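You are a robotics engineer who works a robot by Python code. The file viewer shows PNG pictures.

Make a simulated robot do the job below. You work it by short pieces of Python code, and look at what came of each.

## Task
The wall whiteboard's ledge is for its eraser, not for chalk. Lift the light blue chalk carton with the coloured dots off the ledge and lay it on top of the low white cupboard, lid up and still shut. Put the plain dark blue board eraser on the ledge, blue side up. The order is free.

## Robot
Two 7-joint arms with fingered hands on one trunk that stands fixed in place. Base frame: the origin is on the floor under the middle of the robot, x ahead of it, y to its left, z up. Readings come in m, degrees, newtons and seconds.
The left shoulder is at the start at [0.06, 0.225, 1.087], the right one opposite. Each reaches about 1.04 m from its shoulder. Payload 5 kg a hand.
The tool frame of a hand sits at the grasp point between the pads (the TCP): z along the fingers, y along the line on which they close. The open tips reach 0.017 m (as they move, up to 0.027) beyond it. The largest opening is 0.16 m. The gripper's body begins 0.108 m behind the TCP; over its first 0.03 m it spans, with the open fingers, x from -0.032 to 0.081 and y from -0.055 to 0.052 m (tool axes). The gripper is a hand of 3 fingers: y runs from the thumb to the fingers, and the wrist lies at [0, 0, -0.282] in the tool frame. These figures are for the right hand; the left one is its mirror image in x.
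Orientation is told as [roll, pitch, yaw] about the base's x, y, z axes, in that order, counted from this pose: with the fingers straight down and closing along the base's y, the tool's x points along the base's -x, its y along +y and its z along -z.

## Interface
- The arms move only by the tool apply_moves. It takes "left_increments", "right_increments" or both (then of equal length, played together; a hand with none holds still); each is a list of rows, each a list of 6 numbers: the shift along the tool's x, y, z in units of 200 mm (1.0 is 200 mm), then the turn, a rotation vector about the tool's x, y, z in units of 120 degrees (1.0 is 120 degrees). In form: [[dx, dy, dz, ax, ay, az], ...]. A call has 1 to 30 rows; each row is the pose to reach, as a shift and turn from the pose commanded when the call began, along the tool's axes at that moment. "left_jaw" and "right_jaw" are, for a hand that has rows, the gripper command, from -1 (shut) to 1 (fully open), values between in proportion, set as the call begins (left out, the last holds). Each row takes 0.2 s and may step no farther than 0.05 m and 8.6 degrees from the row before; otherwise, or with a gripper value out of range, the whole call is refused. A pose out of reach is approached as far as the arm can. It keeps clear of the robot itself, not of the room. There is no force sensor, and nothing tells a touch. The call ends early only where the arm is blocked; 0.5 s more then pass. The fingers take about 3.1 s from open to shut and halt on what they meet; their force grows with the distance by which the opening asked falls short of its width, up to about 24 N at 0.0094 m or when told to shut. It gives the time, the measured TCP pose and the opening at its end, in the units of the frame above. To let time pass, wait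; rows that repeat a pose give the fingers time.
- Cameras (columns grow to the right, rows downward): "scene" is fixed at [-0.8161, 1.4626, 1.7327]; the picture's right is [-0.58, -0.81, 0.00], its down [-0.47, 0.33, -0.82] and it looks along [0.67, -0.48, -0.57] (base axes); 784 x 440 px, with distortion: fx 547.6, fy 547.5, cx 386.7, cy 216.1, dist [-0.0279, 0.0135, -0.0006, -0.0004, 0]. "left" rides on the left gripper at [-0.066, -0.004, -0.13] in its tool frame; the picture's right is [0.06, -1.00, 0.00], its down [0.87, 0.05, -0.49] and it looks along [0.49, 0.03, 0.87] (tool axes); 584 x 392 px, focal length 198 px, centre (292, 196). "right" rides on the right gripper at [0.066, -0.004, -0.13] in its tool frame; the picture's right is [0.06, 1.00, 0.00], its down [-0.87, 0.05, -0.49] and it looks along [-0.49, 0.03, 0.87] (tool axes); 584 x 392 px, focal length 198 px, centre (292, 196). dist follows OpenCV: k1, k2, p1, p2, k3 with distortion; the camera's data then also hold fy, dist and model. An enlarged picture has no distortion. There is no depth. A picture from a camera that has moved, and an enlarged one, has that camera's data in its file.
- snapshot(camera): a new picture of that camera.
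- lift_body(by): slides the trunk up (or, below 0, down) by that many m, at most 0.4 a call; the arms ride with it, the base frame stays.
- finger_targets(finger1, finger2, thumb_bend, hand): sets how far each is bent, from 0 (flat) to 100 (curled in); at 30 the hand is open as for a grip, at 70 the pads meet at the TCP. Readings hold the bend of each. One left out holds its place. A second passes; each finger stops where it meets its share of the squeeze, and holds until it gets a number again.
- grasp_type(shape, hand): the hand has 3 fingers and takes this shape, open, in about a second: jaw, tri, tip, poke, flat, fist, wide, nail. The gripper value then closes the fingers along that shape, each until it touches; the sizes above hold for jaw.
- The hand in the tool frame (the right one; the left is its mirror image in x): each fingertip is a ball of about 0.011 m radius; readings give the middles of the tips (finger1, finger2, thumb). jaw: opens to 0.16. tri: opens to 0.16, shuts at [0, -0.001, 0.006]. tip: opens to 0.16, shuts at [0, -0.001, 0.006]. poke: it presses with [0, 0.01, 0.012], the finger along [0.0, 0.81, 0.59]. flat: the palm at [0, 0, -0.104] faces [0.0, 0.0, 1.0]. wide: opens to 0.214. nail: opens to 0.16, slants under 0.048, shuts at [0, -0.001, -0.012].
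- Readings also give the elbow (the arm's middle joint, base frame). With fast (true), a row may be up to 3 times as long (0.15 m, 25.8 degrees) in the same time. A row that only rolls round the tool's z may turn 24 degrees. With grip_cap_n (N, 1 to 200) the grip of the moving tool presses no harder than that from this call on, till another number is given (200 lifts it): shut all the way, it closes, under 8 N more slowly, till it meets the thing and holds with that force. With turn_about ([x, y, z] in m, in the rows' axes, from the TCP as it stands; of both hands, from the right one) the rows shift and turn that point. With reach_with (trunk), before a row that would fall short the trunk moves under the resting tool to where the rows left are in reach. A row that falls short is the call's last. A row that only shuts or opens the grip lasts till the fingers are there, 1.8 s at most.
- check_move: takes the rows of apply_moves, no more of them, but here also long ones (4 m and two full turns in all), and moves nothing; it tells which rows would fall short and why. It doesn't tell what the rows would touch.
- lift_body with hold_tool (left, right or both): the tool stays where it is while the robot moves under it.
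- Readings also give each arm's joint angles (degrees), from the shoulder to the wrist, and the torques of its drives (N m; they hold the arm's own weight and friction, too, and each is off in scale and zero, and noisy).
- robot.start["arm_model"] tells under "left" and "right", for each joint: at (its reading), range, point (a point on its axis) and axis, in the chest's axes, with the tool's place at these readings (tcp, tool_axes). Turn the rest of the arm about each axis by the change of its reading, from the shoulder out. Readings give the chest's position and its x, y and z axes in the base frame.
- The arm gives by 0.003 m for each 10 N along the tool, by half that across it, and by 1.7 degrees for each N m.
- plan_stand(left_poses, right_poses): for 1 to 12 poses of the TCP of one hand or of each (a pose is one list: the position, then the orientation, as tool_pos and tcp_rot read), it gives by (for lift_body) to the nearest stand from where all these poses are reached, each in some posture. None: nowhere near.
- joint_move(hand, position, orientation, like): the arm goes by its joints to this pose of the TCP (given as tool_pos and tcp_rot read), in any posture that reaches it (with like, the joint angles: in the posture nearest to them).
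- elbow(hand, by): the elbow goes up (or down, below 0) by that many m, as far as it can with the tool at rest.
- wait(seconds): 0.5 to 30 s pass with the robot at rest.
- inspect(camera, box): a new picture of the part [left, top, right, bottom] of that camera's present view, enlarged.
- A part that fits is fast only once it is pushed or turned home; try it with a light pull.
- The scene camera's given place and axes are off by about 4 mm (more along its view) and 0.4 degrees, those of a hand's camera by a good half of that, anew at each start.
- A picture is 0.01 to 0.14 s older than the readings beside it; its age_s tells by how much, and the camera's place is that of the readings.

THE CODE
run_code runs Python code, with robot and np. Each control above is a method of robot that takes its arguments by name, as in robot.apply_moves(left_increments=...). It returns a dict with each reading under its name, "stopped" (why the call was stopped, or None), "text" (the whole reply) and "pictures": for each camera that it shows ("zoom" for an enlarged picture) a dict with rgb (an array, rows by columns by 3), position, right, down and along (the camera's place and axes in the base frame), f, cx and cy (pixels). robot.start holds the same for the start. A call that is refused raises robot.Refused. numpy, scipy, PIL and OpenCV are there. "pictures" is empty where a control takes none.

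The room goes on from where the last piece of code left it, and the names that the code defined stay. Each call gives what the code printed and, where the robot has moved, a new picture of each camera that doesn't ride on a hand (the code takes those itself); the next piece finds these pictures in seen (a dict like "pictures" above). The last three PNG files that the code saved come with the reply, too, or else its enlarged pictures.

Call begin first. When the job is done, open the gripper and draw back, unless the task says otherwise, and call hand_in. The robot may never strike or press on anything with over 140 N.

Request:
begin()

```text
The code runs in /workdir/runs/start0.
t: 0.0
left_tool_pos: [0.3152, 0.4291, 1.0853]
left_tcp_rot: [-0.1, 0.0, 0.0]
left_finger_gap: 0.1598
left_shape: jaw
left_bend: [30.0, 30.0, 30.0]
left_fingertips: [[-0.0146, 0.0916, 0.006], [0.0154, 0.0906, 0.006], [0.0002, -0.0924, 0.0053]]
left_joint angles: [29.7, -16.7, 7.1, 123.1, -40.2, 78.6, 51.2]
left_joint torques: [-1.63, -7.63, 2.19, -8.52, 0.17, 0.17, -0.1]
left_elbow: [-0.0069, 0.3213, 1.4726]
right_tool_pos: [0.5269, 0.0647, 1.0622]
right_tcp_rot: [0.0, 0.0, -0.1]
right_finger_gap: 0.16
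right_shape: jaw
right_bend: [30.0, 30.0, 30.0]
right_fingertips: [[0.015, 0.0897, 0.0069], [-0.0151, 0.09, 0.007], [0.0003, -0.0915, 0.0056]]
right_joint angles: [-37.8, 36.6, -0.5, 85.7, -40.7, 84.1, -69.6]
right_joint torques: [-3.07, -15.58, 4.6, -10.21, 0.01, 0.11, 0.01]
right_elbow: [0.2734, -0.172, 1.427]
trunk travel left (down, up): [-0.475, 0.115]
chest position: [-0.0006, -0.0003, 1.0868]
chest axes: [[1.0, 0.0002, 0.0], [-0.0002, 1.0, -0.0001], [0.0, 0.0001, 1.0]]
at 0 s; pictures: scene
```

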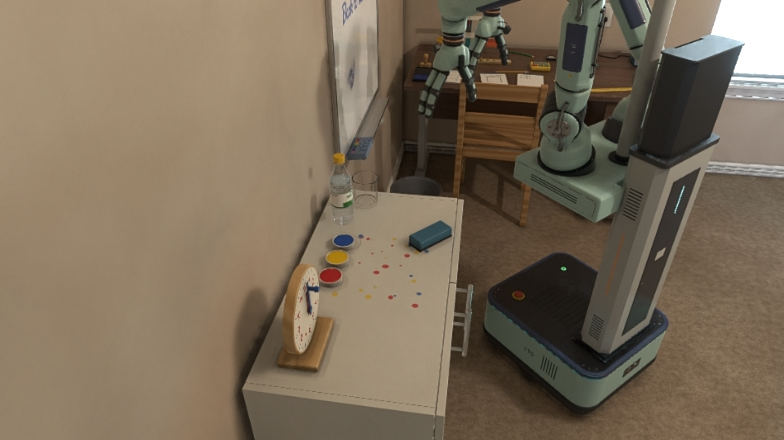

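```python
import numpy as np, cv2
from PIL import Image
def save(p,name):
    Image.fromarray(np.asarray(p['rgb']).astype(np.uint8)).save(name)
print(robot.start.keys())
for k,v in robot.start['pictures']['scene'].items():
    if k!='rgb': print(k,v)
print(robot.start['arm_model'])
L=robot.snapshot(camera='left'); R=robot.snapshot(camera='right')
print(L['text'])
for nm,r in (('left',L),('right',R)):
    p=r['pictures'][nm]
    save(p,nm+'.png')
    print({k:v for k,v in p.items() if k!='rgb'})
z=robot.inspect(camera='scene',box=[300,80,460,260])
save(z['pictures']['zoom'],'z.png')
```

```text
dict_keys(['stopped', 'text', 't', 'left_tool_pos', 'left_tcp_rot', 'left_finger_gap', 'left_shape', 'left_bend', 'left_fingertips', 'left_joint angles', 'left_joint torques', 'left_elbow', 'right_tool_pos', 'right_tcp_rot', 'right_finger_gap', 'right_shape', 'right_bend', 'right_fingertips', 'right_joint angles', 'right_joint torques', 'right_elbow', 'trunk travel left (down, up)', 'chest position', 'chest axes', 'pictures', 'arm_model'])
position [-0.8161  1.4626  1.7327]
right [-0.5804 -0.8144  0.    ]
down [-0.4665  0.3324 -0.8197]
along [ 0.6675 -0.4757 -0.5728]
f 547.6
cx 386.7
cy 216.1
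fy 547.5
dist [-0.0279  0.0135 -0.0006 -0.0004  0.    ]
model radial
age_s 0.026
{'left': {'at': [29.69, -16.71, 7.05, 123.15, -40.19, 78.57, 51.16], 'range': [[-129.0, 129.0], [-84.0, 118.0], [-147.0, 147.0], [2.0, 147.0], [-164.0, 164.0], [-164.0, 164.0], [-172.0, 172.0]], 'point': [[0.06, 0.1662, -0.1603], [0.06, 0.2247, 0.0001], [0.0298, 0.2481, 0.1144], [-0.0059, 0.3199, 0.3867], [0.1042, 0.3653, 0.3756], [0.3154, 0.4282, 0.2798], [0.3154, 0.4282, 0.2098]], 'axis': [[0.0, 0.3428, 0.9394], [-0.4953, 0.8161, -0.2978], [0.2499, -0.1945, -0.9486], [-0.3894, 0.8767, -0.2824], [-0.8789, -0.262, 0.3987], [-0.5432, 0.6743, 0.5002], [-0.0001, -0.0001, 1.0]], 'slides': [False, False, False, False, False, False, False], 'tcp': [0.3154, 0.4282, -0.002], 'tool_axes': [[-1.0, -0.0003, -0.0001], [-0.0003, 1.0, 0.0001], [0.0001, 0.0001, -1.0]]}, 'right': {'at': [-37.84, 36.62, -0.49, 85.73, -40.72, 84.06, -69.62], 'range': [[-129.0, 129.0], [-84.0, 118.0], [-147.0, 147.0], [2.0, 147.0], [-164.0, 164.0], [-164.0, 164.0], [-172.0, 172.0]], 'point': [[0.06, -0.1664, -0.1604], [0.06, -0.2249, 0.0001], [0.1167, -0.2167, 0.106], [0.274, -0.1718, 0.338], [0.3664, -0.0959, 0.3363], [0.528, 0.0636, 0.2577], [0.5281, 0.0636, 0.1877]], 'axis': [[0.0, 0.343, -0.9393], [-0.6135, 0.7418, 0.2708], [0.471, 0.0684, 0.8795], [-0.6081, 0.7475, 0.2675], [0.6724, 0.664, -0.327], [-0.3011, 0.812, -0.5], [0.0007, 0.0005, -1.0]], 'slides': [False, False, False, False, False, False, False], 'tcp': [0.5282, 0.0637, -0.024], 'tool_axes': [[-1.0, 0.0001, -0.0007], [0.0001, 1.0, 0.0005], [0.0007, 0.0005, -1.0]]}}
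taken
{'position': array([0.382 , 0.425 , 1.2156]), 'right': array([-0.0621, -0.9981,  0.0017]), 'down': array([-0.8688,  0.0549,  0.492 ]), 'along': array([-0.4911,  0.0291, -0.8706]), 'f': 198.2, 'cx': 292.0, 'cy': 196.0, 'age_s': 0.046}
{'position': array([0.463 , 0.0597, 1.1924]), 'right': array([-6.210e-02,  9.981e-01,  8.000e-04]), 'down': array([0.8695, 0.0537, 0.491 ]), 'along': array([ 0.49  ,  0.0312, -0.8712]), 'f': 198.2, 'cx': 292.0, 'cy': 196.0, 'age_s': 0.033}
at 0 s; pictures: left.png, right.png, z.png
```

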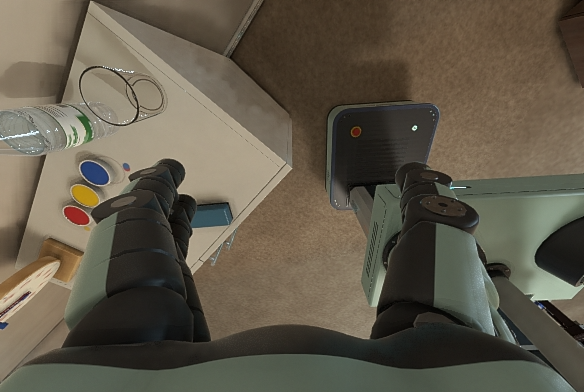

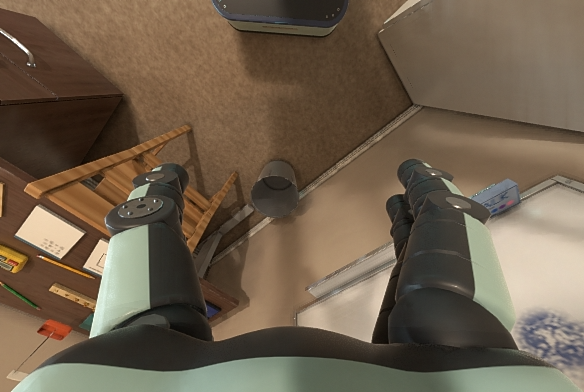

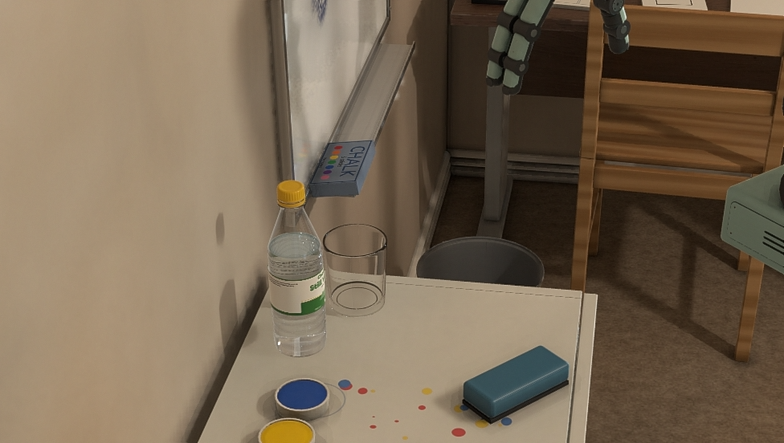

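```python
from scipy.spatial.transform import Rotation as Rot
P={}
def zoom(cam,box,name):
    z=robot.inspect(camera=cam,box=box)['pictures']['zoom']
    P[name]=z; save(z,name+'.png')
    print(name,z['rgb'].shape,{k:v for k,v in z.items() if k!='rgb'})
    return z
def ray(p,u,v):
    f=p['f']; fy=p.get('fy',f)
    if 'dist' in p and p['dist'] is not None and np.any(p['dist']):
        K=np.array([[f,0,p['cx']],[0,fy,p['cy']],[0,0,1.]])
        x,y=cv2.undistortPoints(np.array([[[u,v]]],float),K,np.array(p['dist'],float))[0,0]
    else:
        x=(u-p['cx'])/f; y=(v-p['cy'])/fy
    d=np.array(p['along'])+x*np.array(p['right'])+y*np.array(p['down'])
    return np.array(p['position'],float),d/np.linalg.norm(d)
def onz(p,u,v,z):
    o,d=ray(p,u,v); return o+d*(z-o[2])/d[2]
def tri(*obs):
    A=np.zeros((3,3));b=np.zeros(3);rs=[]
    for p,u,v in obs:
        o,d=ray(p,u,v); M=np.eye(3)-np.outer(d,d); A+=M;b+=M@o; rs.append((o,M))
    x=np.linalg.solve(A,b)
    return x,[round(float(np.linalg.norm(M@(x-o))),4) for o,M in rs]
def proj(p,X):
    d=np.array(X)-np.array(p['position'])
    x=d@p['right']/(d@p['along']); y=d@p['down']/(d@p['along'])
    if 'dist' in p and p['dist'] is not None and np.any(p['dist']):
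        k1,k2,p1,p2,k3=p['dist']; r2=x*x+y*y; c=1+k1*r2+k2*r2*r2+k3*r2**3
        x,y=x*c+2*p1*x*y+p2*(r2+2*x*x), y*c+p1*(r2+2*y*y)+2*p2*x*y
    return np.array([p['cx']+p['f']*x,p['cy']+p.get('fy',p['f'])*y])
np.set_printoptions(precision=4,suppress=True)
P['L0']=L['pictures']['left'];P['R0']=R['pictures']['right'];P['S0']=robot.start['pictures']['scene']
zoom('scene',[320,100,410,170],'sc1')
zoom('scene',[385,205,475,265],'se1')
zoom('right',[440,150,570,237],'rc1')
```

```text
sc1 (443, 784, 3) {'position': array([-0.8161,  1.4626,  1.7327]), 'right': array([-0.5804, -0.8144,  0.    ]), 'down': array([-0.4665,  0.3324, -0.8197]), 'along': array([ 0.6675, -0.4757, -0.5728]), 'f': 3458.6, 'cx': 529.0, 'cy': 734.4, 'age_s': 0.026}
se1 (443, 784, 3) {'position': array([-0.8161,  1.4626,  1.7327]), 'right': array([-0.5804, -0.8144,  0.    ]), 'down': array([-0.4665,  0.3324, -0.8197]), 'along': array([ 0.6675, -0.4757, -0.5728]), 'f': 4040.7, 'cx': 72.0, 'cy': 81.8, 'age_s': 0.026}
rc1 (392, 584, 3) {'position': array([0.463 , 0.0597, 1.1924]), 'right': array([-0.0621,  0.9981,  0.0008]), 'down': array([0.8695, 0.0537, 0.491 ]), 'along': array([ 0.49  ,  0.0312, -0.8712]), 'f': 890.2, 'cx': -664.9, 'cy': 207.2, 'age_s': 0.033}
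at 0 s; pictures: sc1.png, se1.png, rc1.png
```

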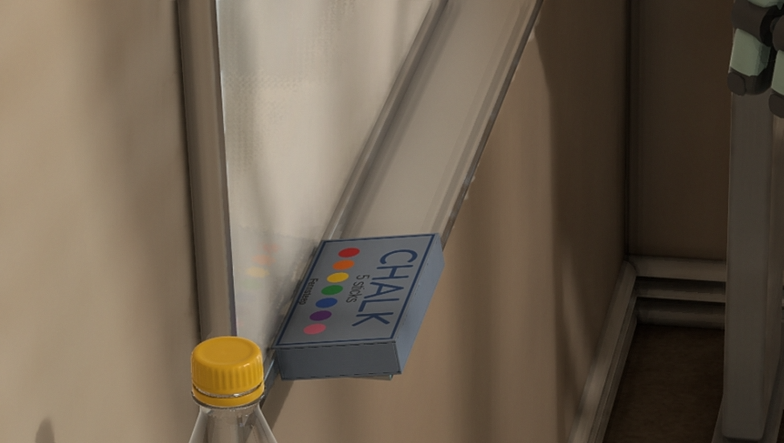

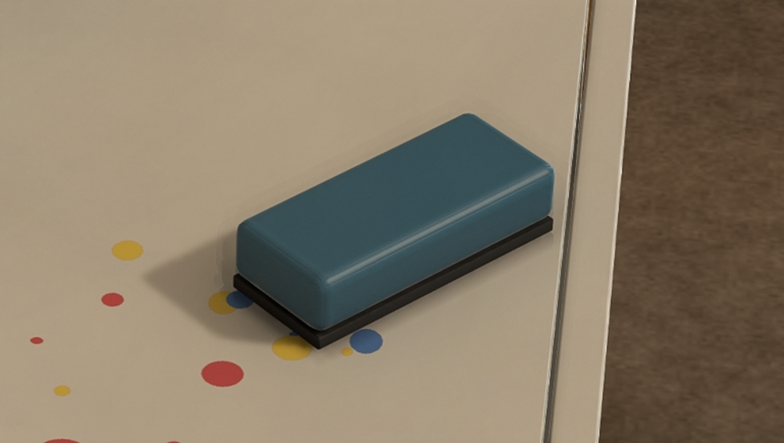

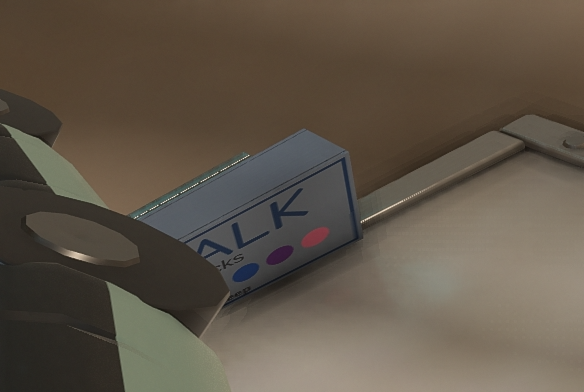

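```python
for a,b in [((315,329),(315,237)),((321,316),(280,254)),((326,303),(246,272)),((396,341),(348,151)),((274,346),(362,238)),((400,374),(305,129))]:
    print(tri((P['sc1'],*a),(P['rc1'],*b)))
zoom('left',[150,170,270,250],'le1')
zoom('left',[40,40,200,240],'lp1')
zoom('right',[290,220,420,310],'rl1')
print('cupboard corner',tri((P['S0'],464,199),(P['L0'],292,166)))
print('blue pot',tri((P['S0'],343,240),(P['L0'],94,172)))
print('yellow pot',tri((P['S0'],337,257),(P['L0'],84,195)))
print('red pot',tri((P['S0'],330,275),(P['L0'],76,214)))
```

```text
(array([0.6605, 0.5615, 0.8094]), [0.0047, 0.0047])
(array([0.6715, 0.5503, 0.8092]), [0.0045, 0.0045])
(array([0.6832, 0.5394, 0.8091]), [0.0045, 0.0045])
(array([0.6109, 0.5397, 0.8164]), [0.0044, 0.0044])
(array([0.6608, 0.5885, 0.807 ]), [0.0047, 0.0047])
(array([0.6093, 0.5385, 0.7957]), [0.0043, 0.0043])
le1 (392, 584, 3) {'position': array([0.382 , 0.425 , 1.2156]), 'right': array([-0.0621, -0.9981,  0.0017]), 'down': array([-0.8688,  0.0549,  0.492 ]), 'along': array([-0.4911,  0.0291, -0.8706]), 'f': 964.4, 'cx': 691.1, 'cy': 127.9, 'age_s': 0.046}
lp1 (392, 584, 3) {'position': array([0.382 , 0.425 , 1.2156]), 'right': array([-0.0621, -0.9981,  0.0017]), 'down': array([-0.8688,  0.0549,  0.492 ]), 'along': array([-0.4911,  0.0291, -0.8706]), 'f': 388.4, 'cx': 572.3, 'cy': 305.8, 'age_s': 0.046}
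rl1 (392, 584, 3) {'position': array([0.463 , 0.0597, 1.1924]), 'right': array([-0.0621,  0.9981,  0.0008]), 'down': array([0.8695, 0.0537, 0.491 ]), 'along': array([ 0.49  ,  0.0312, -0.8712]), 'f': 863.1, 'cx': 17.6, 'cy': -104.5, 'age_s': 0.033}
cupboard corner (array([0.218 , 0.4316, 0.7909]), [0.0036, 0.0036])
blue pot (array([0.2391, 0.8638, 0.8108]), [0.004, 0.004])
yellow pot (array([0.1849, 0.9168, 0.8116]), [0.0048, 0.0048])
red pot (array([0.134 , 0.9685, 0.8106]), [0.0048, 0.0048])
at 0 s; pictures: le1.png, lp1.png, rl1.png
```

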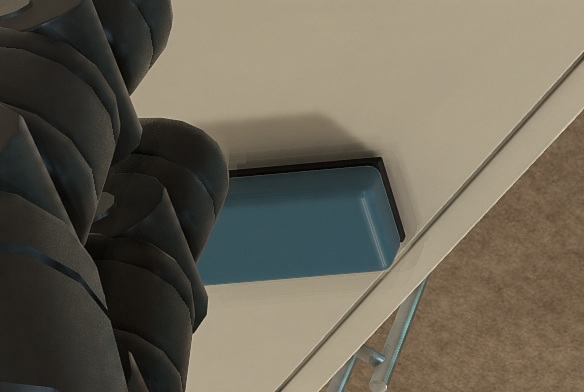

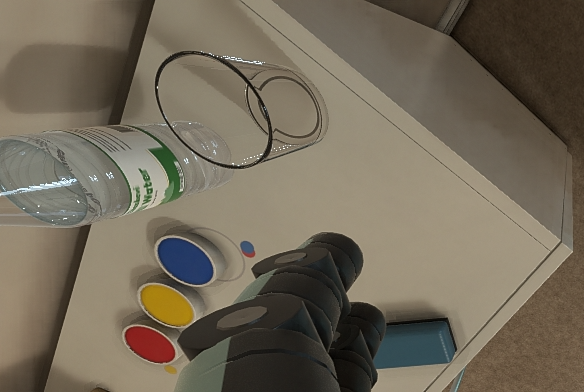

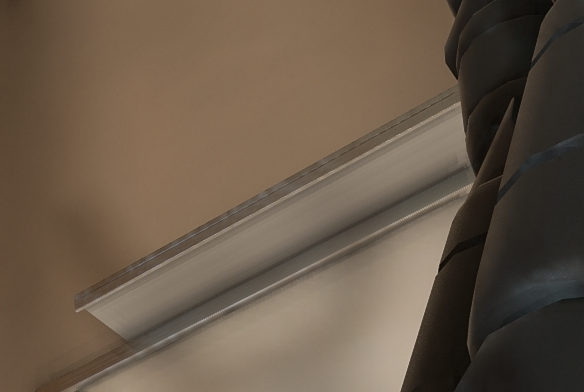

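```python
R0=np.diag([-1.,1,-1])
def rpy2R(r): return Rot.from_euler('xyz',r,degrees=True).as_matrix()@R0
def R2rpy(R): return Rot.from_matrix(R@R0.T).as_euler('xyz',degrees=True)
last=robot.start
CMD={h:(np.array(last[h+'_tool_pos']),rpy2R(last[h+'_tcp_rot'])) for h in('left','right')}
def sync(h,r=None):
    r=r or last
    CMD[h]=(np.array(r[h+'_tool_pos']),rpy2R(r[h+'_tcp_rot']))
def mkrows(h,wps,step=0.03,ang=6.):
    p0,Ra0=CMD[h]; p,Ra=p0,Ra0; rows=[];poses=[]
    for q,Rb in wps:
        q=np.array(q,float)
        rv=Rot.from_matrix(Ra.T@Rb).as_rotvec()
        n=max(1,int(np.ceil(max(np.linalg.norm(q-p)/step,np.degrees(np.linalg.norm(rv))/ang)-1e-9)))
        for i in range(1,n+1):
            pi=p+(q-p)*i/n; Ri=Ra@Rot.from_rotvec(rv*i/n).as_matrix()
            poses.append((pi,Ri))
        p,Ra=q,Rb
    return poses
def torows(h,poses):
    p0,Ra0=CMD[h]
    return [list(map(float,np.r_[Ra0.T@(p-p0)/0.2,np.degrees(Rot.from_matrix(Ra0.T@Ri).as_rotvec())/120])) for p,Ri in poses]
def show(r,h):
    print('t',r['t'],'stopped',r['stopped'],'pos',r[h+'_tool_pos'],'rot',r[h+'_tcp_rot'],'gap',r[h+'_finger_gap'],'\n  q',r[h+'_joint angles'],'elbow',r[h+'_elbow'],'\n  tq',r[h+'_joint torques'],'bend',r[h+'_bend'],'chest z',r['chest position'][2])
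def move(h,wps,step=0.03,ang=6.,jaw=None,quiet=False,**kw):
    global last
    poses=mkrows(h,wps,step,ang)
    while poses:
        ch,poses=poses[:30],poses[30:]
        a={h+'_increments':torows(h,ch)}
        if jaw is not None: a[h+'_jaw']=jaw
        r=robot.apply_moves(**a,**kw); last=r
        CMD[h]=ch[-1]
        err=np.array(r[h+'_tool_pos'])-ch[-1][0]
        if r['stopped'] or np.linalg.norm(err)>0.01:
            print('!!',r['text']); sync(h,r); return r
    if not quiet:
        show(r,h); print('  err',err,'rot err',np.degrees(Rot.from_matrix(rpy2R(r[h+'_tcp_rot'])@CMD[h][1].T).as_rotvec()))
    return r
def check(h,wps,step=0.05,ang=8.):
    poses=mkrows(h,wps,step,ang)
    if len(poses)>30: poses=[poses[int(round(i))] for i in np.linspace(0,len(poses)-1,30)]
    print(robot.check_move(**{h+'_increments':torows(h,poses)})['text'])
def snap(cam,name):
    p=robot.snapshot(camera=cam)['pictures'][cam]; P[name]=p; save(p,name+'.png'); return p
Rv=rpy2R([0,0,-134])
check('left',[([0.50,0.38,1.06],rpy2R([0,0,-67])),([0.57,0.41,1.0],Rv)])
```

```text
every row is in reach
left fingertips at the last pose, as now bent (base frame): [[0.625, 0.335, 0.993], [0.646, 0.357, 0.994], [0.504, 0.473, 0.995]]
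at 0 s; pictures: scene
```

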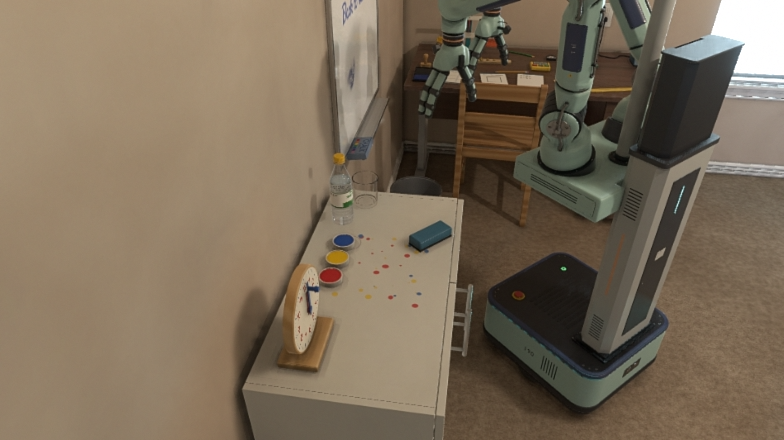

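```python
r=move('left',[([0.45,0.38,1.07],rpy2R([0,0,-67])),([0.55,0.40,1.0],Rv)])
snap('left','L1')
```

```text
t 5.4 stopped None pos [0.5506, 0.3992, 0.9988] rot [-0.1, -0.2, -133.7] gap 0.1598 
  q [22.5, 19.6, 14.4, 97.7, -48.6, 74.3, -60.8] elbow [0.2216, 0.402, 1.4112] 
  tq [-6.13, -18.75, 3.48, -7.43, 0.29, 0.06, -0.07] bend [30.0, 30.0, 30.0] chest z 1.0868
  err [ 0.0006 -0.0008 -0.0012] rot err [-0.075   0.2107  0.2998]
at 5 s; pictures: scene, L1.png
```

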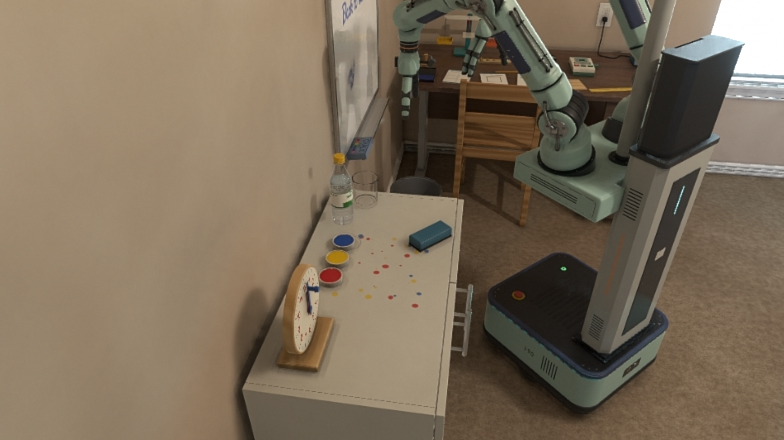

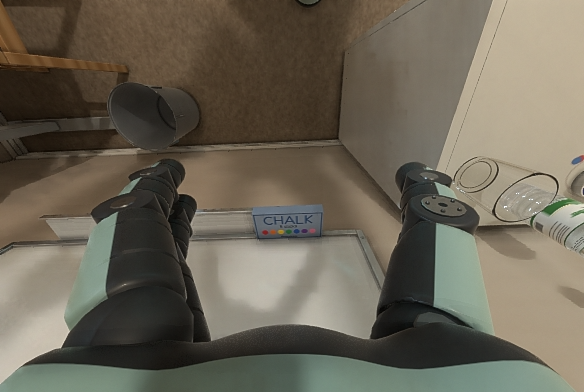

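```python
zoom('left',[230,185,350,265],'lc1')
r=move('left',[([0.55,0.40,0.88],Rv)])
snap('left','L2')
c=proj(P['L2'],[0.67,0.525,0.81]);print(c)
zoom('left',[int(c[0]-75),int(c[1]-50),int(c[0]+75),int(c[1]+50)],'lc2')
```

```text
lc1 (392, 584, 3) {'position': array([0.5023, 0.3552, 1.129 ]), 'right': array([-0.6768,  0.7361,  0.0024]), 'down': array([0.6424, 0.589 , 0.4902]), 'along': array([ 0.3594,  0.3333, -0.8716]), 'f': 964.4, 'cx': 301.7, 'cy': 54.9, 'age_s': 0.025}
t 6.7 stopped None pos [0.5516, 0.4, 0.8791] rot [-0.2, -0.2, -133.7] gap 0.1598 
  q [25.9, 28.5, 13.3, 104.0, -50.5, 57.1, -49.5] elbow [0.2693, 0.425, 1.3693] 
  tq [-6.26, -20.16, 3.77, -5.94, 0.2, 0.09, -0.07] bend [30.0, 30.0, 30.0] chest z 1.087
  err [ 0.0016  0.     -0.0009] rot err [-0.0057  0.2828  0.2997]
[299.7116 271.5254]
lc2 (392, 584, 3) {'position': array([0.5037, 0.3548, 1.0085]), 'right': array([-0.6788,  0.7343,  0.0042]), 'down': array([0.642 , 0.5907, 0.4888]), 'along': array([ 0.3564,  0.3345, -0.8725]), 'f': 771.5, 'cx': 264.7, 'cy': -96.0, 'age_s': 0.046}
at 7 s; pictures: scene, lc1.png, L2.png, lc2.png
```

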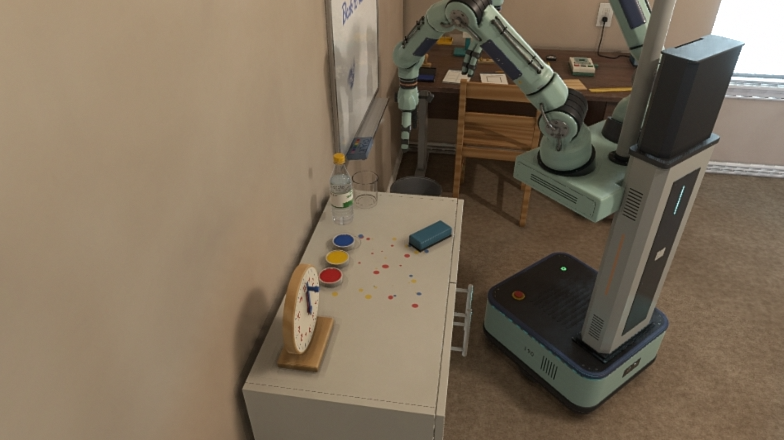

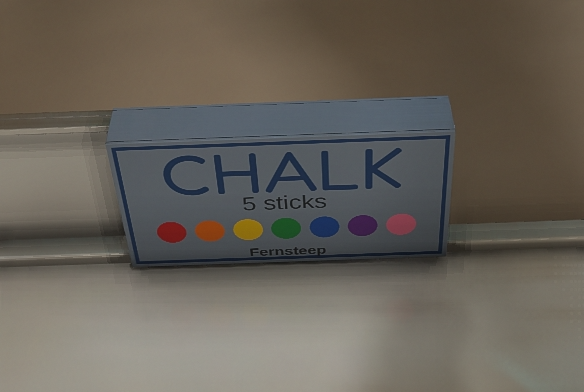

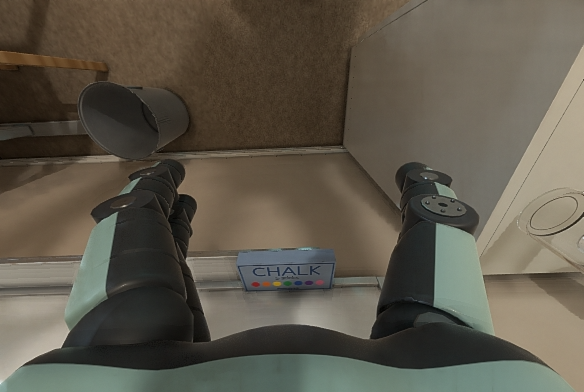

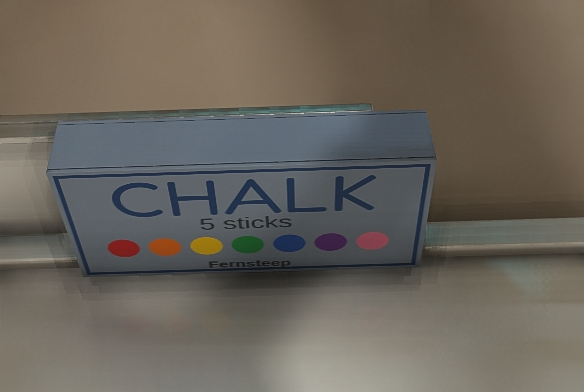

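```python
pts={
'top_far_front':[('lc1',106,142),('lc2',47,170),('sc1',440,234)],
'top_near_front':[('lc1',455,129),('lc2',436,158),('sc1',396,341),('rc1',348,151)],
'top_near_back':[('lc1',446,256),('lc2',420,267),('sc1',274,346),('rc1',362,238)],
'top_far_back':[('lc1',132,267),('lc2',84,277),('sc1',323,240)],
'bot_near_front':[('lc1',448,96),('lc2',426,111),('sc1',400,374),('rc1',305,129)],
'bot_far_front':[('lc1',113,110),('lc2',57,122),('sc1',445,264)],
'pink':[('lc1',401,224),('lc2',373,241),('sc1',315,329),('rc1',315,237)],
'red':[('lc1',171,232),('lc2',123,248),('sc1',349,252)],
}
X={}
for k,o in pts.items():
    a=tri(*[(P[n],u,v) for n,u,v in o]); b=tri(*[(P[n],u,v) for n,u,v in o[:2]])
    X[k]=a[0]
    print(k,a,'| left only',b)
for a,b in [('top_far_front','top_near_front'),('top_far_back','top_near_back'),('top_near_back','top_near_front'),('top_far_back','top_far_front'),('top_near_front','bot_near_front'),('red','pink')]:
    d=X[a]-X[b];print(a,b,d,np.linalg.norm(d),np.degrees(np.arctan2(d[1],d[0])))
zoom('left',[0,225,110,299],'ll2')
zoom('scene',[340,85,410,135],'sl1')
```

```text
top_far_front (array([0.7102, 0.4437, 0.8147]), [0.0025, 0.0034, 0.0059]) | left only (array([0.7098, 0.4437, 0.8196]), [0.0002, 0.0002])
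top_near_front (array([0.6132, 0.5397, 0.8171]), [0.0018, 0.0024, 0.0064, 0.0028]) | left only (array([0.6144, 0.5391, 0.8194]), [0.0003, 0.0003])
top_near_back (array([0.6629, 0.5891, 0.8086]), [0.0027, 0.0026, 0.0073, 0.0022]) | left only (array([0.665, 0.59 , 0.81 ]), [0.0001, 0.0001])
top_far_back (array([0.7596, 0.4939, 0.8066]), [0.0034, 0.0036, 0.007]) | left only (array([0.761 , 0.4944, 0.81  ]), [0.0, 0.0])
bot_near_front (array([0.6117, 0.5385, 0.7963]), [0.0017, 0.0025, 0.0062, 0.0027]) | left only (array([0.6124, 0.537 , 0.8   ]), [0.0002, 0.0002])
bot_far_front (array([0.709 , 0.4416, 0.7946]), [0.0028, 0.0031, 0.0058]) | left only (array([0.7098, 0.4422, 0.7979]), [0.0005, 0.0005])
pink (array([0.6628, 0.5616, 0.8107]), [0.0023, 0.0028, 0.0071, 0.0025]) | left only (array([0.6641, 0.561 , 0.8134]), [0.0001, 0.0001])
red (array([0.732 , 0.4931, 0.8091]), [0.0028, 0.0035, 0.0062]) | left only (array([0.7323, 0.493 , 0.8132]), [0.0002, 0.0002])
top_far_front top_near_front [ 0.097  -0.096  -0.0024] 0.13651311687760487 -44.70640920601589
top_far_back top_near_back [ 0.0967 -0.0952 -0.002 ] 0.1356913554035765 -44.53486499044565
top_near_back top_near_front [ 0.0497  0.0493 -0.0085] 0.07057321881939176 44.78113667790566
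top_far_back top_far_front [ 0.0494  0.0502 -0.0081] 0.07092693288043934 45.447571730199684
top_near_front bot_near_front [0.0015 0.0012 0.0208] 0.020898305651738766 38.4941850260252
red pink [ 0.0692 -0.0684 -0.0016] 0.09732168419313392 -44.69170999950252
ll2 (392, 584, 3) {'position': array([0.5037, 0.3548, 1.0085]), 'right': array([-0.6788,  0.7343,  0.0042]), 'down': array([0.642 , 0.5907, 0.4888]), 'along': array([ 0.3564,  0.3345, -0.8725]), 'f': 1049.8, 'cx': 1546.8, 'cy': -153.6, 'age_s': 0.046}
sl1 (443, 784, 3) {'position': array([-0.8161,  1.4626,  1.7327]), 'right': array([-0.5804, -0.8144,  0.    ]), 'down': array([-0.4665,  0.3324, -0.8197]), 'along': array([ 0.6675, -0.4757, -0.5728]), 'f': 4842.1, 'cx': 495.2, 'cy': 1160.8, 'age_s': 0.027}
at 7 s; pictures: ll2.png, sl1.png
```

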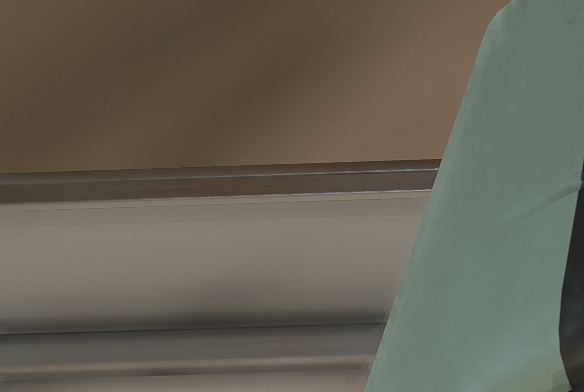

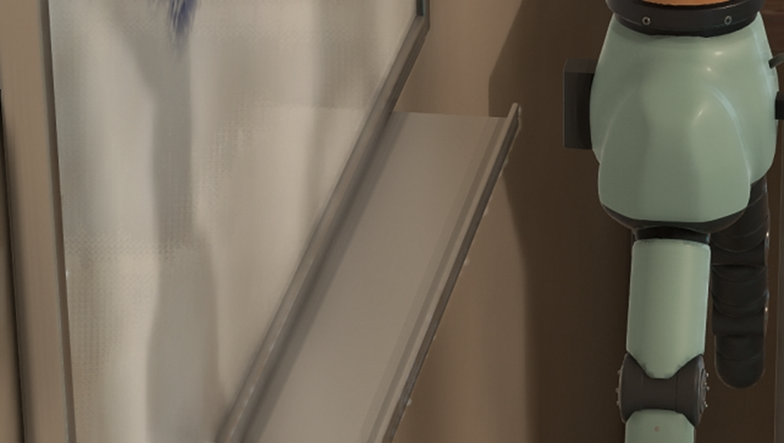

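```python
th=np.radians(-44.7)
W=np.array([np.cos(th),np.sin(th),0]); M=np.array([-np.sin(th),np.cos(th),0]); Z=np.array([0,0,1.])
def B(s,d,z): return s*W+d*M+z*Z
def SD(p): p=np.array(p); return np.array([p@W,p@M,p[2]])
Rw=rpy2R([0,0,-134.7]); print(Rw)
for k in X: print(k,SD(X[k]))
wps=[(B(0.11,0.64,1.02),Rw),(B(-0.10,0.52,1.02),Rw),(B(-0.28,0.50,1.0),Rw)]
check('left',wps)
r=move('left',wps)
snap('left','L3')
```

```text
[[ 0.7034  0.7108  0.    ]
 [ 0.7108 -0.7034  0.    ]
 [ 0.      0.     -1.    ]]
top_far_front [0.1927 0.8149 0.8147]
top_near_front [0.0562 0.8149 0.8171]
top_near_back [0.0569 0.885  0.8086]
top_far_back [0.1925 0.8854 0.8066]
bot_near_front [0.056  0.8131 0.7963]
bot_far_front [0.1934 0.8126 0.7946]
pink [0.0761 0.8654 0.8107]
red [0.1734 0.8654 0.8091]
every row is in reach
left fingertips at the last pose, as now bent (base frame): [[0.207, 0.477, 0.994], [0.228, 0.498, 0.994], [0.088, 0.616, 0.995]]
t 11.4 stopped None pos [0.1525, 0.551, 1.0006] rot [0.4, 0.2, -134.8] gap 0.1598 
  q [40.3, -19.5, -21.9, 130.1, -36.9, 60.4, -112.5] elbow [-0.027, 0.3075, 1.4702] 
  tq [0.45, -6.31, 2.41, -7.43, 0.15, 0.32, -0.07] bend [30.0, 30.0, 30.0] chest z 1.0868
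  err [-0.0002 -0.0014  0.0006] rot err [-0.1396 -0.4249 -0.1007]
at 11 s; pictures: scene, L3.png
```

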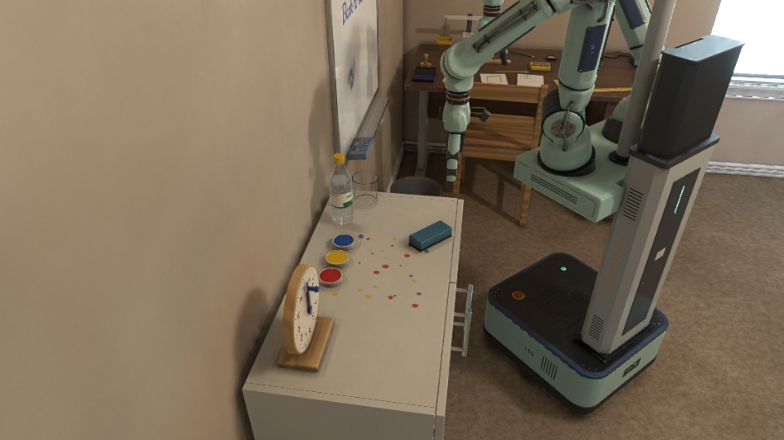

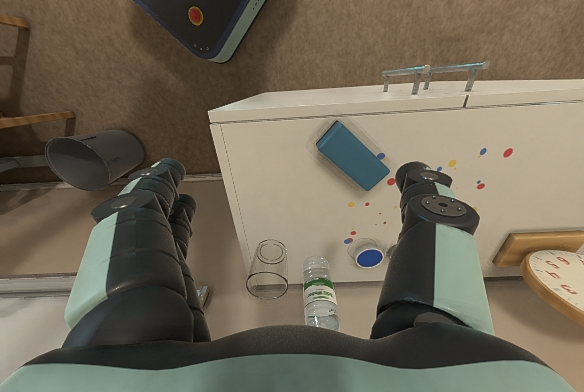

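```python
zoom('left',[290,105,440,245],'le3')
zoom('scene',[400,40,520,200],'hand1')
r=move('left',[(B(-0.40,0.50,0.93),Rw)])
snap('left','L4')
c=proj(P['L4'],B(-0.39,0.55,0.80));print(c)
zoom('left',[int(c[0]-105),int(c[1]-60),int(c[0]+105),int(c[1]+110)],'le4')
save(P['le3'],'le3.png');save(P['hand1'],'hand1.png');save(P['le4'],'le4.png')
import os; os.remove('L4.png')
```

```text
le3 (392, 584, 3) {'position': array([0.1021, 0.5086, 1.1299]), 'right': array([-0.6653,  0.7466, -0.0055]), 'down': array([0.6465, 0.5797, 0.496 ]), 'along': array([ 0.3735,  0.3264, -0.8683]), 'f': 554.9, 'cx': 87.6, 'cy': 254.8, 'age_s': 0.028}
hand1 (443, 784, 3) {'position': array([-0.8161,  1.4626,  1.7327]), 'right': array([-0.5804, -0.8144,  0.    ]), 'down': array([-0.4665,  0.3324, -0.8197]), 'along': array([ 0.6675, -0.4757, -0.5728]), 'f': 1510.8, 'cx': 188.9, 'cy': 487.7, 'age_s': 0.042}
t 12.9 stopped None pos [0.0682, 0.636, 0.9312] rot [0.0, 0.2, -134.7] gap 0.1598 
  q [39.0, -4.4, -47.5, 123.1, -18.4, 46.4, -139.7] elbow [0.0378, 0.3793, 1.46] 
  tq [0.42, -9.37, 0.72, -6.39, 0.11, 0.09, -0.08] bend [30.0, 30.0, 30.0] chest z 1.0868
  err [ 0.0008 -0.0008  0.0012] rot err [ 0.1422 -0.1407 -0.    ]
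[288.7078 177.0094]
le4 (392, 584, 3) {'position': array([0.0186, 0.5911, 1.0603]), 'right': array([-0.6655,  0.7464, -0.002 ]), 'down': array([0.6475, 0.5787, 0.496 ]), 'along': array([ 0.3714,  0.3287, -0.8683]), 'f': 457.0, 'cx': 301.2, 'cy': 182.2, 'age_s': 0.039}
at 13 s; pictures: scene, le3.png, hand1.png, le4.png
```

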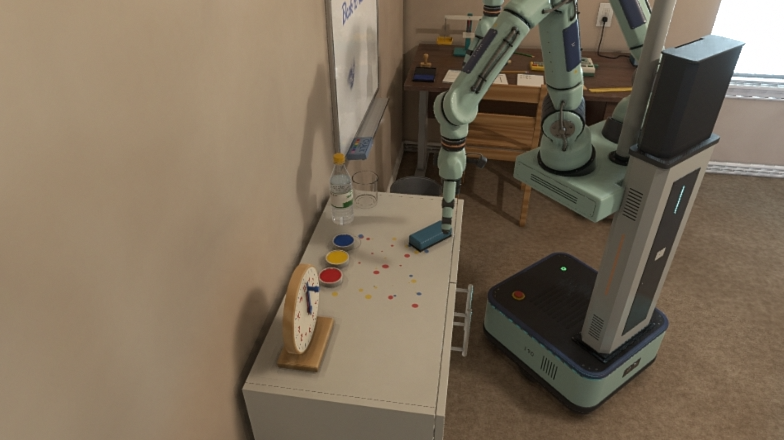

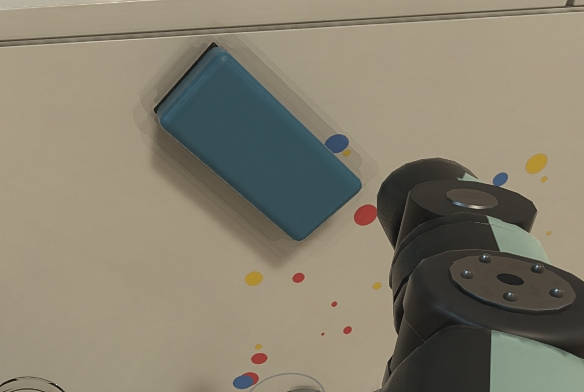

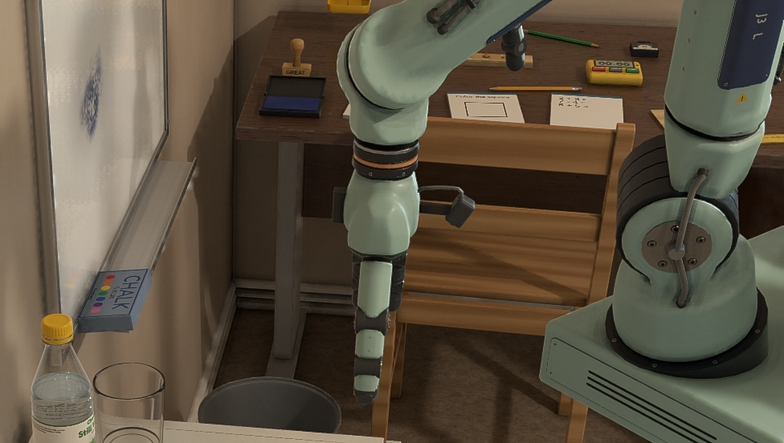

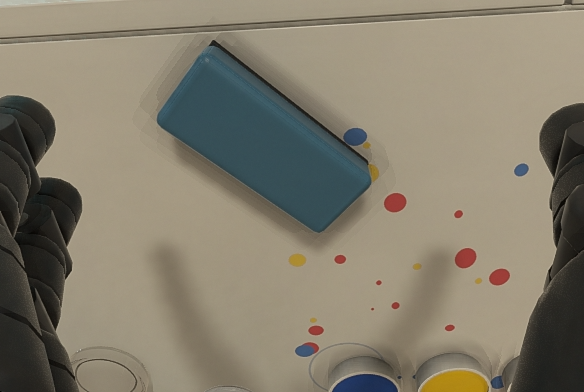

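```python
pts2={
'y1':[('le3',254,278),('le4',297,260),('se1',127,250)],
'r1':[('le3',298,277),('le4',340,259),('se1',112,300)],
'r2':[('le3',334,304),('le4',379,283),('se1',36,340)],
'rb':[('le3',366,214.5),('le4',395,202),('se1',222,373)],
'b1':[('le3',337,143),('le4',355,136),('se1',366,341)],
'y2':[('le3',377,286),('le4',417,266),('se1',62,391)],
'b2':[('le3',500,179),('le4',521,170)],
'r3':[('le3',259,358),('le4',316,330)],
}
for k,o in pts2.items():
    a=tri(*[(P[n],u,v) for n,u,v in o]); b=tri(*[(P[n],u,v) for n,u,v in o[:2]])
    print(k,SD(a[0]),a[1],'| left only',SD(b[0]),b[1])
from scipy.optimize import least_squares
allp={**pts,**pts2}
allp['potb']=[('L0',94,172),('S0',343,240),('L3',369.5,258)]
allp['corner']=[('L0',292,166),('S0',464,199),('L3',208,111)]
def camof(n): return {'l':'left','s':'scene','r':'right'}[n[0].lower()]
CAL={c:np.zeros(6) for c in('left','right','scene')}
def corr(p,c):
    A=np.array([p['right'],p['down'],p['along']]).T
    U,_,Vt=np.linalg.svd(A);A=U@Vt
    A2=A@Rot.from_rotvec(c[3:]).as_matrix()
    q=dict(p);q['position']=np.array(p['position'])+A@c[:3];q['right'],q['down'],q['along']=A2.T
    return q
def bundle(allp):
    keys=list(allp); views=sorted({n for o in allp.values() for n,_,_ in o if camof(n)!='scene'})
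    x0=np.r_[np.zeros(18),np.concatenate([tri(*[(P[n],u,v) for n,u,v in allp[k]])[0] for k in keys]),np.zeros(6*len(views))]
    def f(x):
        c={'left':x[:6],'right':x[6:12],'scene':x[12:18]}
        e=x[18+3*len(keys):].reshape(-1,6)
        Q={n:corr(P[n],c[camof(n)]+(e[views.index(n)] if n in views else 0)) for n in {n for o in allp.values() for n,_,_ in o}}
        res=[x[0:3]/.002,x[3:6]/.004,x[6:9]/.002,x[9:12]/.004,x[12:15]/.004,x[15:18]/.007,(e[:,:3]/.0004).ravel(),(e[:,3:]/.001).ravel()]
        for i,k in enumerate(keys):
            for n,u,v in allp[k]:
                res.append((proj(Q[n],x[18+3*i:21+3*i])-[u,v])/(1.2 if n[0].islower() else 0.8))
        return np.concatenate(res)
    s=least_squares(f,x0,x_scale=0.003)
    cov=np.linalg.inv(s.jac.T@s.jac); sd=np.sqrt(np.diag(cov))
    print('cost',s.cost,len(s.fun)-len(x0))
    for i,c in enumerate(('left','right','scene')): CAL[c]=s.x[6*i:6*i+6]; print(c,CAL[c],sd[6*i:6*i+6])
    for i,k in enumerate(keys): X[k]=s.x[18+3*i:21+3*i]; print(k,SD(X[k]),sd[18+3*i:21+3*i])
bundle(allp)
def C(n): return corr(P[n],CAL[camof(n)])
```

```text
y1 [-0.3874  0.6464  0.796 ] [0.0026, 0.0032, 0.0054] | left only [-0.3859  0.6452  0.802 ] [0.0004, 0.0004]
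r1 [-0.4186  0.6476  0.7956] [0.0026, 0.0031, 0.0055] | left only [-0.4169  0.6473  0.8004] [0.0003, 0.0003]
r2 [-0.4474  0.6719  0.7962] [0.0028, 0.0031, 0.0058] | left only [-0.4456  0.6721  0.8002] [0.0002, 0.0002]
rb [-0.4569  0.6009  0.7959] [0.0027, 0.0026, 0.005] | left only [-0.4547  0.6007  0.801 ] [0.0005, 0.0005]
b1 [-0.43    0.5505  0.7956] [0.0027, 0.0026, 0.0048] | left only [-0.4281  0.5506  0.8015] [0.0005, 0.0005]
y2 [-0.4752  0.6578  0.7959] [0.0032, 0.0028, 0.0058] | left only [-0.4734  0.6583  0.7997] [0.0006, 0.0006]
b2 [-0.5349  0.5813  0.8003] [0.0003, 0.0003] | left only [-0.5349  0.5813  0.8003] [0.0003, 0.0003]
r3 [-0.3962  0.7188  0.8006] [0.0003, 0.0003] | left only [-0.3962  0.7188  0.8006] [0.0003, 0.0003]
cost 7.574698109557588 58
left [ 0.0006  0.0011  0.0006  0.0012 -0.001  -0.0004] [0.0013 0.0014 0.0017 0.0028 0.0025 0.0027]
right [-0.0005  0.0003  0.0004 -0.0019  0.0001 -0.0004] [0.0018 0.0017 0.0018 0.0034 0.0029 0.0033]
scene [-0.0009 -0.0015  0.0008  0.0035 -0.0027  0.0072] [0.0033 0.0032 0.0035 0.0019 0.0021 0.0041]
top_far_front [0.192  0.8151 0.8199] [0.0017 0.0012 0.0025]
top_near_front [0.0576 0.8152 0.8207] [0.0013 0.0013 0.0022]
top_near_back [0.0581 0.8855 0.8117] [0.0014 0.0014 0.0023]
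top_far_back [0.1924 0.8859 0.8111] [0.0019 0.0013 0.0025]
bot_near_front [0.0574 0.8133 0.8001] [0.0013 0.0013 0.0023]
bot_far_front [0.1926 0.8127 0.8001] [0.0017 0.0012 0.0026]
pink [0.0773 0.8658 0.814 ] [0.0014 0.0014 0.0023]
red [0.1733 0.8658 0.8137] [0.0017 0.0013 0.0025]
y1 [-0.3864  0.6483  0.7987] [0.0014 0.0012 0.0023]
r1 [-0.4175  0.6494  0.7983] [0.0014 0.0012 0.0023]
r2 [-0.4461  0.6737  0.7987] [0.0014 0.0013 0.0022]
rb [-0.4556  0.6027  0.7989] [0.0013 0.0013 0.0022]
b1 [-0.4289  0.5524  0.799 ] [0.0013 0.0012 0.0023]
y2 [-0.4739  0.6595  0.7984] [0.0014 0.0013 0.0022]
b2 [-0.5362  0.5831  0.7981] [0.0014 0.0036 0.0046]
r3 [-0.3966  0.7207  0.7991] [0.0024 0.003  0.004 ]
potb [-0.4346  0.7837  0.8148] [0.0017 0.0019 0.0027]
corner [-0.1491  0.464   0.7958] [0.0012 0.0013 0.0036]
at 13 s; pictures: none, as the robot has not moved
```

```python
zt=0.799
e=[onz(C('se1'),319,349,zt),onz(C('se1'),552,228,zt),onz(C('se1'),234,286,zt)]
for q in e: print(q,SD(q))
print('len',np.linalg.norm(e[1]-e[0]),'wid',np.linalg.norm(e[2]-e[0]),'dir',np.degrees(np.arctan2(*(e[1]-e[0])[1::-1])),np.degrees(np.arctan2(*(e[2]-e[0])[1::-1])))
print('centre',(e[1]+e[2])/2,SD((e[1]+e[2])/2))
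print('left views',onz(C('le3'),214,43,zt),onz(C('le3'),154,109,zt),onz(C('le4'),213,40,zt),onz(C('le4'),368,161,zt))
print('top corner',tri((C('le3'),299,241),(C('le4'),319,233),(C('se1'),239,225)))
print('top corner',tri((C('le3'),160,122),(C('le4'),157,121),(C('se1'),469,113)))
print('glass',SD(onz(C('L3'),272,252,zt)),SD(onz(C('S0'),364,201,zt)),'rim',SD(tri((C('L3'),267,285),(C('S0'),365,178))[0]))
print('bottle',SD(onz(C('S0'),342,219,zt)),SD(onz(C('L3'),316,268,zt)))
print('ledge far lip',SD(tri((C('sl1'),515,103),(C('rl1'),76,311),(C('L1'),45,219))[0]))
print('ledge far floor back',SD(tri((C('sl1'),394,112),(C('rl1'),126,342))[0]),tri((C('sl1'),394,112),(C('rl1'),126,342))[1])
print('ledge near bottom front',SD(tri((C('sc1'),392,380),(C('rc1'),248,152),(C('lc2'),372,104))[0]))
def ond(p,u,v,dd):
    o,d=ray(p,u,v); return o+d*(dd-o@M)/(d@M)
for v in (165,176,195,203): print('ll2',v,SD(ond(C('ll2'),250,v,0.816)))
for v in (327,358,368): print('ll2',v,SD(onz(C('ll2'),250,v,0.791)),SD(ond(C('ll2'),250,v,0.886)))
print('sl1 floor',SD(onz(C('sl1'),394,112,0.791)),SD(onz(C('sl1'),503,117,0.791)))
```

```text
[0.0902 0.7113 0.799 ] [-0.4362  0.5691  0.799 ]
[0.0958 0.5925 0.799 ] [-0.3486  0.4885  0.799 ]
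[0.139  0.7135 0.799 ] [-0.4031  0.605   0.799 ]
len 0.11902364276188626 wid 0.04887525602636668 dir -87.28577589324887 2.572787392715738
centre [0.1174 0.653  0.799 ] [-0.3758  0.5467  0.799 ]
left views [0.0949 0.5953 0.799 ] [0.1437 0.5965 0.799 ] [0.0954 0.5931 0.799 ] [0.0906 0.7123 0.799 ]
top corner (array([0.1381, 0.7126, 0.8281]), [0.0003, 0.0003, 0.0002])
top corner (array([0.1427, 0.5962, 0.8279]), [0.0004, 0.0006, 0.0002])
glass [-0.2166  0.7673  0.799 ] [-0.2073  0.7702  0.799 ] rim [-0.216   0.7625  0.8881]
bottle [-0.313   0.8161  0.799 ] [-0.317   0.8262  0.799 ]
ledge far lip [0.6359 0.8252 0.7934]
ledge far floor back [0.6382 0.8856 0.7873] [0.0006, 0.0006]
ledge near bottom front [0.0749 0.8222 0.7866]
ll2 165 [0.486  0.816  0.7907]
ll2 176 [0.4812 0.816  0.7951]
ll2 195 [0.4733 0.816  0.8023]
ll2 203 [0.47   0.816  0.8052]
ll2 327 [0.5311 0.8845 0.791 ] [0.5334 0.886  0.7898]
ll2 358 [0.541  0.8995 0.791 ] [0.521 0.886 0.801]
ll2 368 [0.5443 0.9045 0.791 ] [0.5172 0.886  0.8045]
sl1 floor [0.6281 0.8835 0.791 ] [0.6295 0.8288 0.791 ]
at 13 s; pictures: none, as the robot has not moved
```

```python
zoom('scene',[410,90,510,245],'hand2')
zoom('scene',[310,0,410,175],'board')
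snap('right','R1')
p=C('hand2');pt,Rt=CMD['left']
im=np.ascontiguousarray(P['hand2']['rgb']).copy()
for z in (0,-0.05,-0.1,-0.13,-0.16,-0.2,-0.28):
    for x in (-0.05,0,0.035,0.05):
        u=proj(p,pt+Rt@[x,0,z]); cv2.circle(im,(int(u[0]),int(u[1])),2,(255,0,0),-1)
Image.fromarray(im[:,250:550]).resize((600,886)).save('hand2.png')
```

```text
hand2 (443, 784, 3) {'position': array([-0.8161,  1.4626,  1.7327]), 'right': array([-0.5804, -0.8144,  0.    ]), 'down': array([-0.4665,  0.3324, -0.8197]), 'along': array([ 0.6675, -0.4757, -0.5728]), 'f': 1562.4, 'cx': 182.2, 'cy': 360.6, 'age_s': 0.019}
board (443, 784, 3) {'position': array([-0.8161,  1.4626,  1.7327]), 'right': array([-0.5804, -0.8144,  0.    ]), 'down': array([-0.4665,  0.3324, -0.8197]), 'along': array([ 0.6675, -0.4757, -0.5728]), 'f': 1381.2, 'cx': 459.5, 'cy': 547.0, 'age_s': 0.019}
Traceback (most recent call last):
  File "code12", line 5, in <module>
    p=C('hand2');pt,Rt=CMD['left']
  File "code10", line 45, in C
    def C(n): return corr(P[n],CAL[camof(n)])
                                   ~~~~~^^^
  File "code10", line 19, in camof
    def camof(n): return {'l':'left','s':'scene','r':'right'}[n[0].lower()]
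                         ~~~~~~~~~~~~~~~~~~~~~~~~~~~~~~~~~~~~^^^^^^^^^^^^^^
KeyError: 'h'
at 13 s; pictures: hand2.png, board.png, R1.png
```

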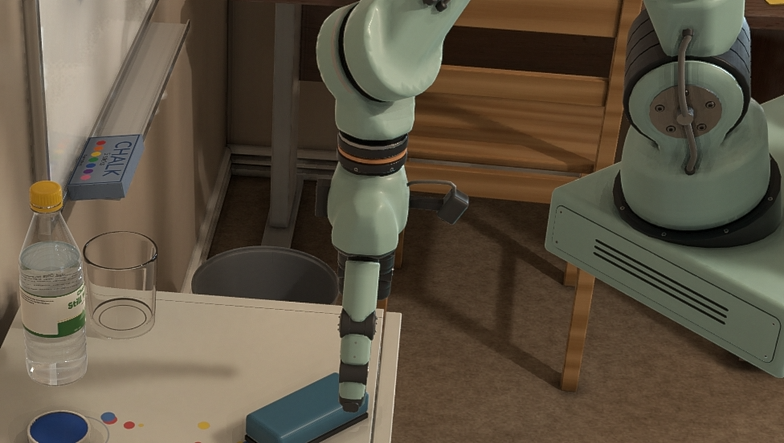

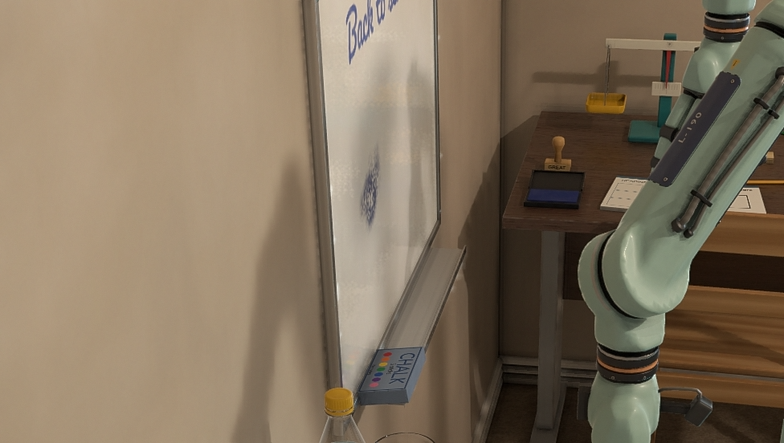

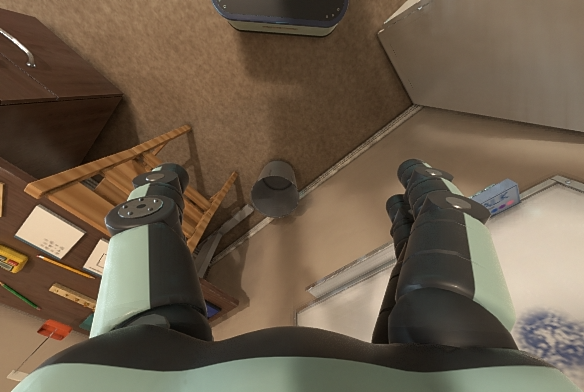

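```python
p=corr(P['hand2'],CAL['scene']);pt,Rt=CMD['left']
im=np.ascontiguousarray(P['hand2']['rgb']).copy()
for z in (0,-0.05,-0.1,-0.13,-0.16,-0.2,-0.28):
    for x in (-0.05,0,0.035,0.05):
        u=proj(p,pt+Rt@[x,0,z]); cv2.circle(im,(int(u[0]),int(u[1])),1,(255,0,0),-1)
Image.fromarray(im[:,250:550]).resize((600,886)).save('hand2.png')
print('scribble',SD(tri((corr(P['board'],CAL['scene']),370,190),(C('R1'),552,345))[0]))
def tilt(a): return Rot.from_rotvec(np.radians(a)*W).as_matrix()@Rw
print(tilt(8), SD(tilt(8)[:,2]))
```

```text
scribble [0.2224 0.8923 1.042 ]
[[ 0.6965  0.7108  0.0979]
 [ 0.7039 -0.7034  0.0989]
 [ 0.1392  0.     -0.9903]] [ 0.      0.1392 -0.9903]
at 13 s; pictures: hand2.png
```

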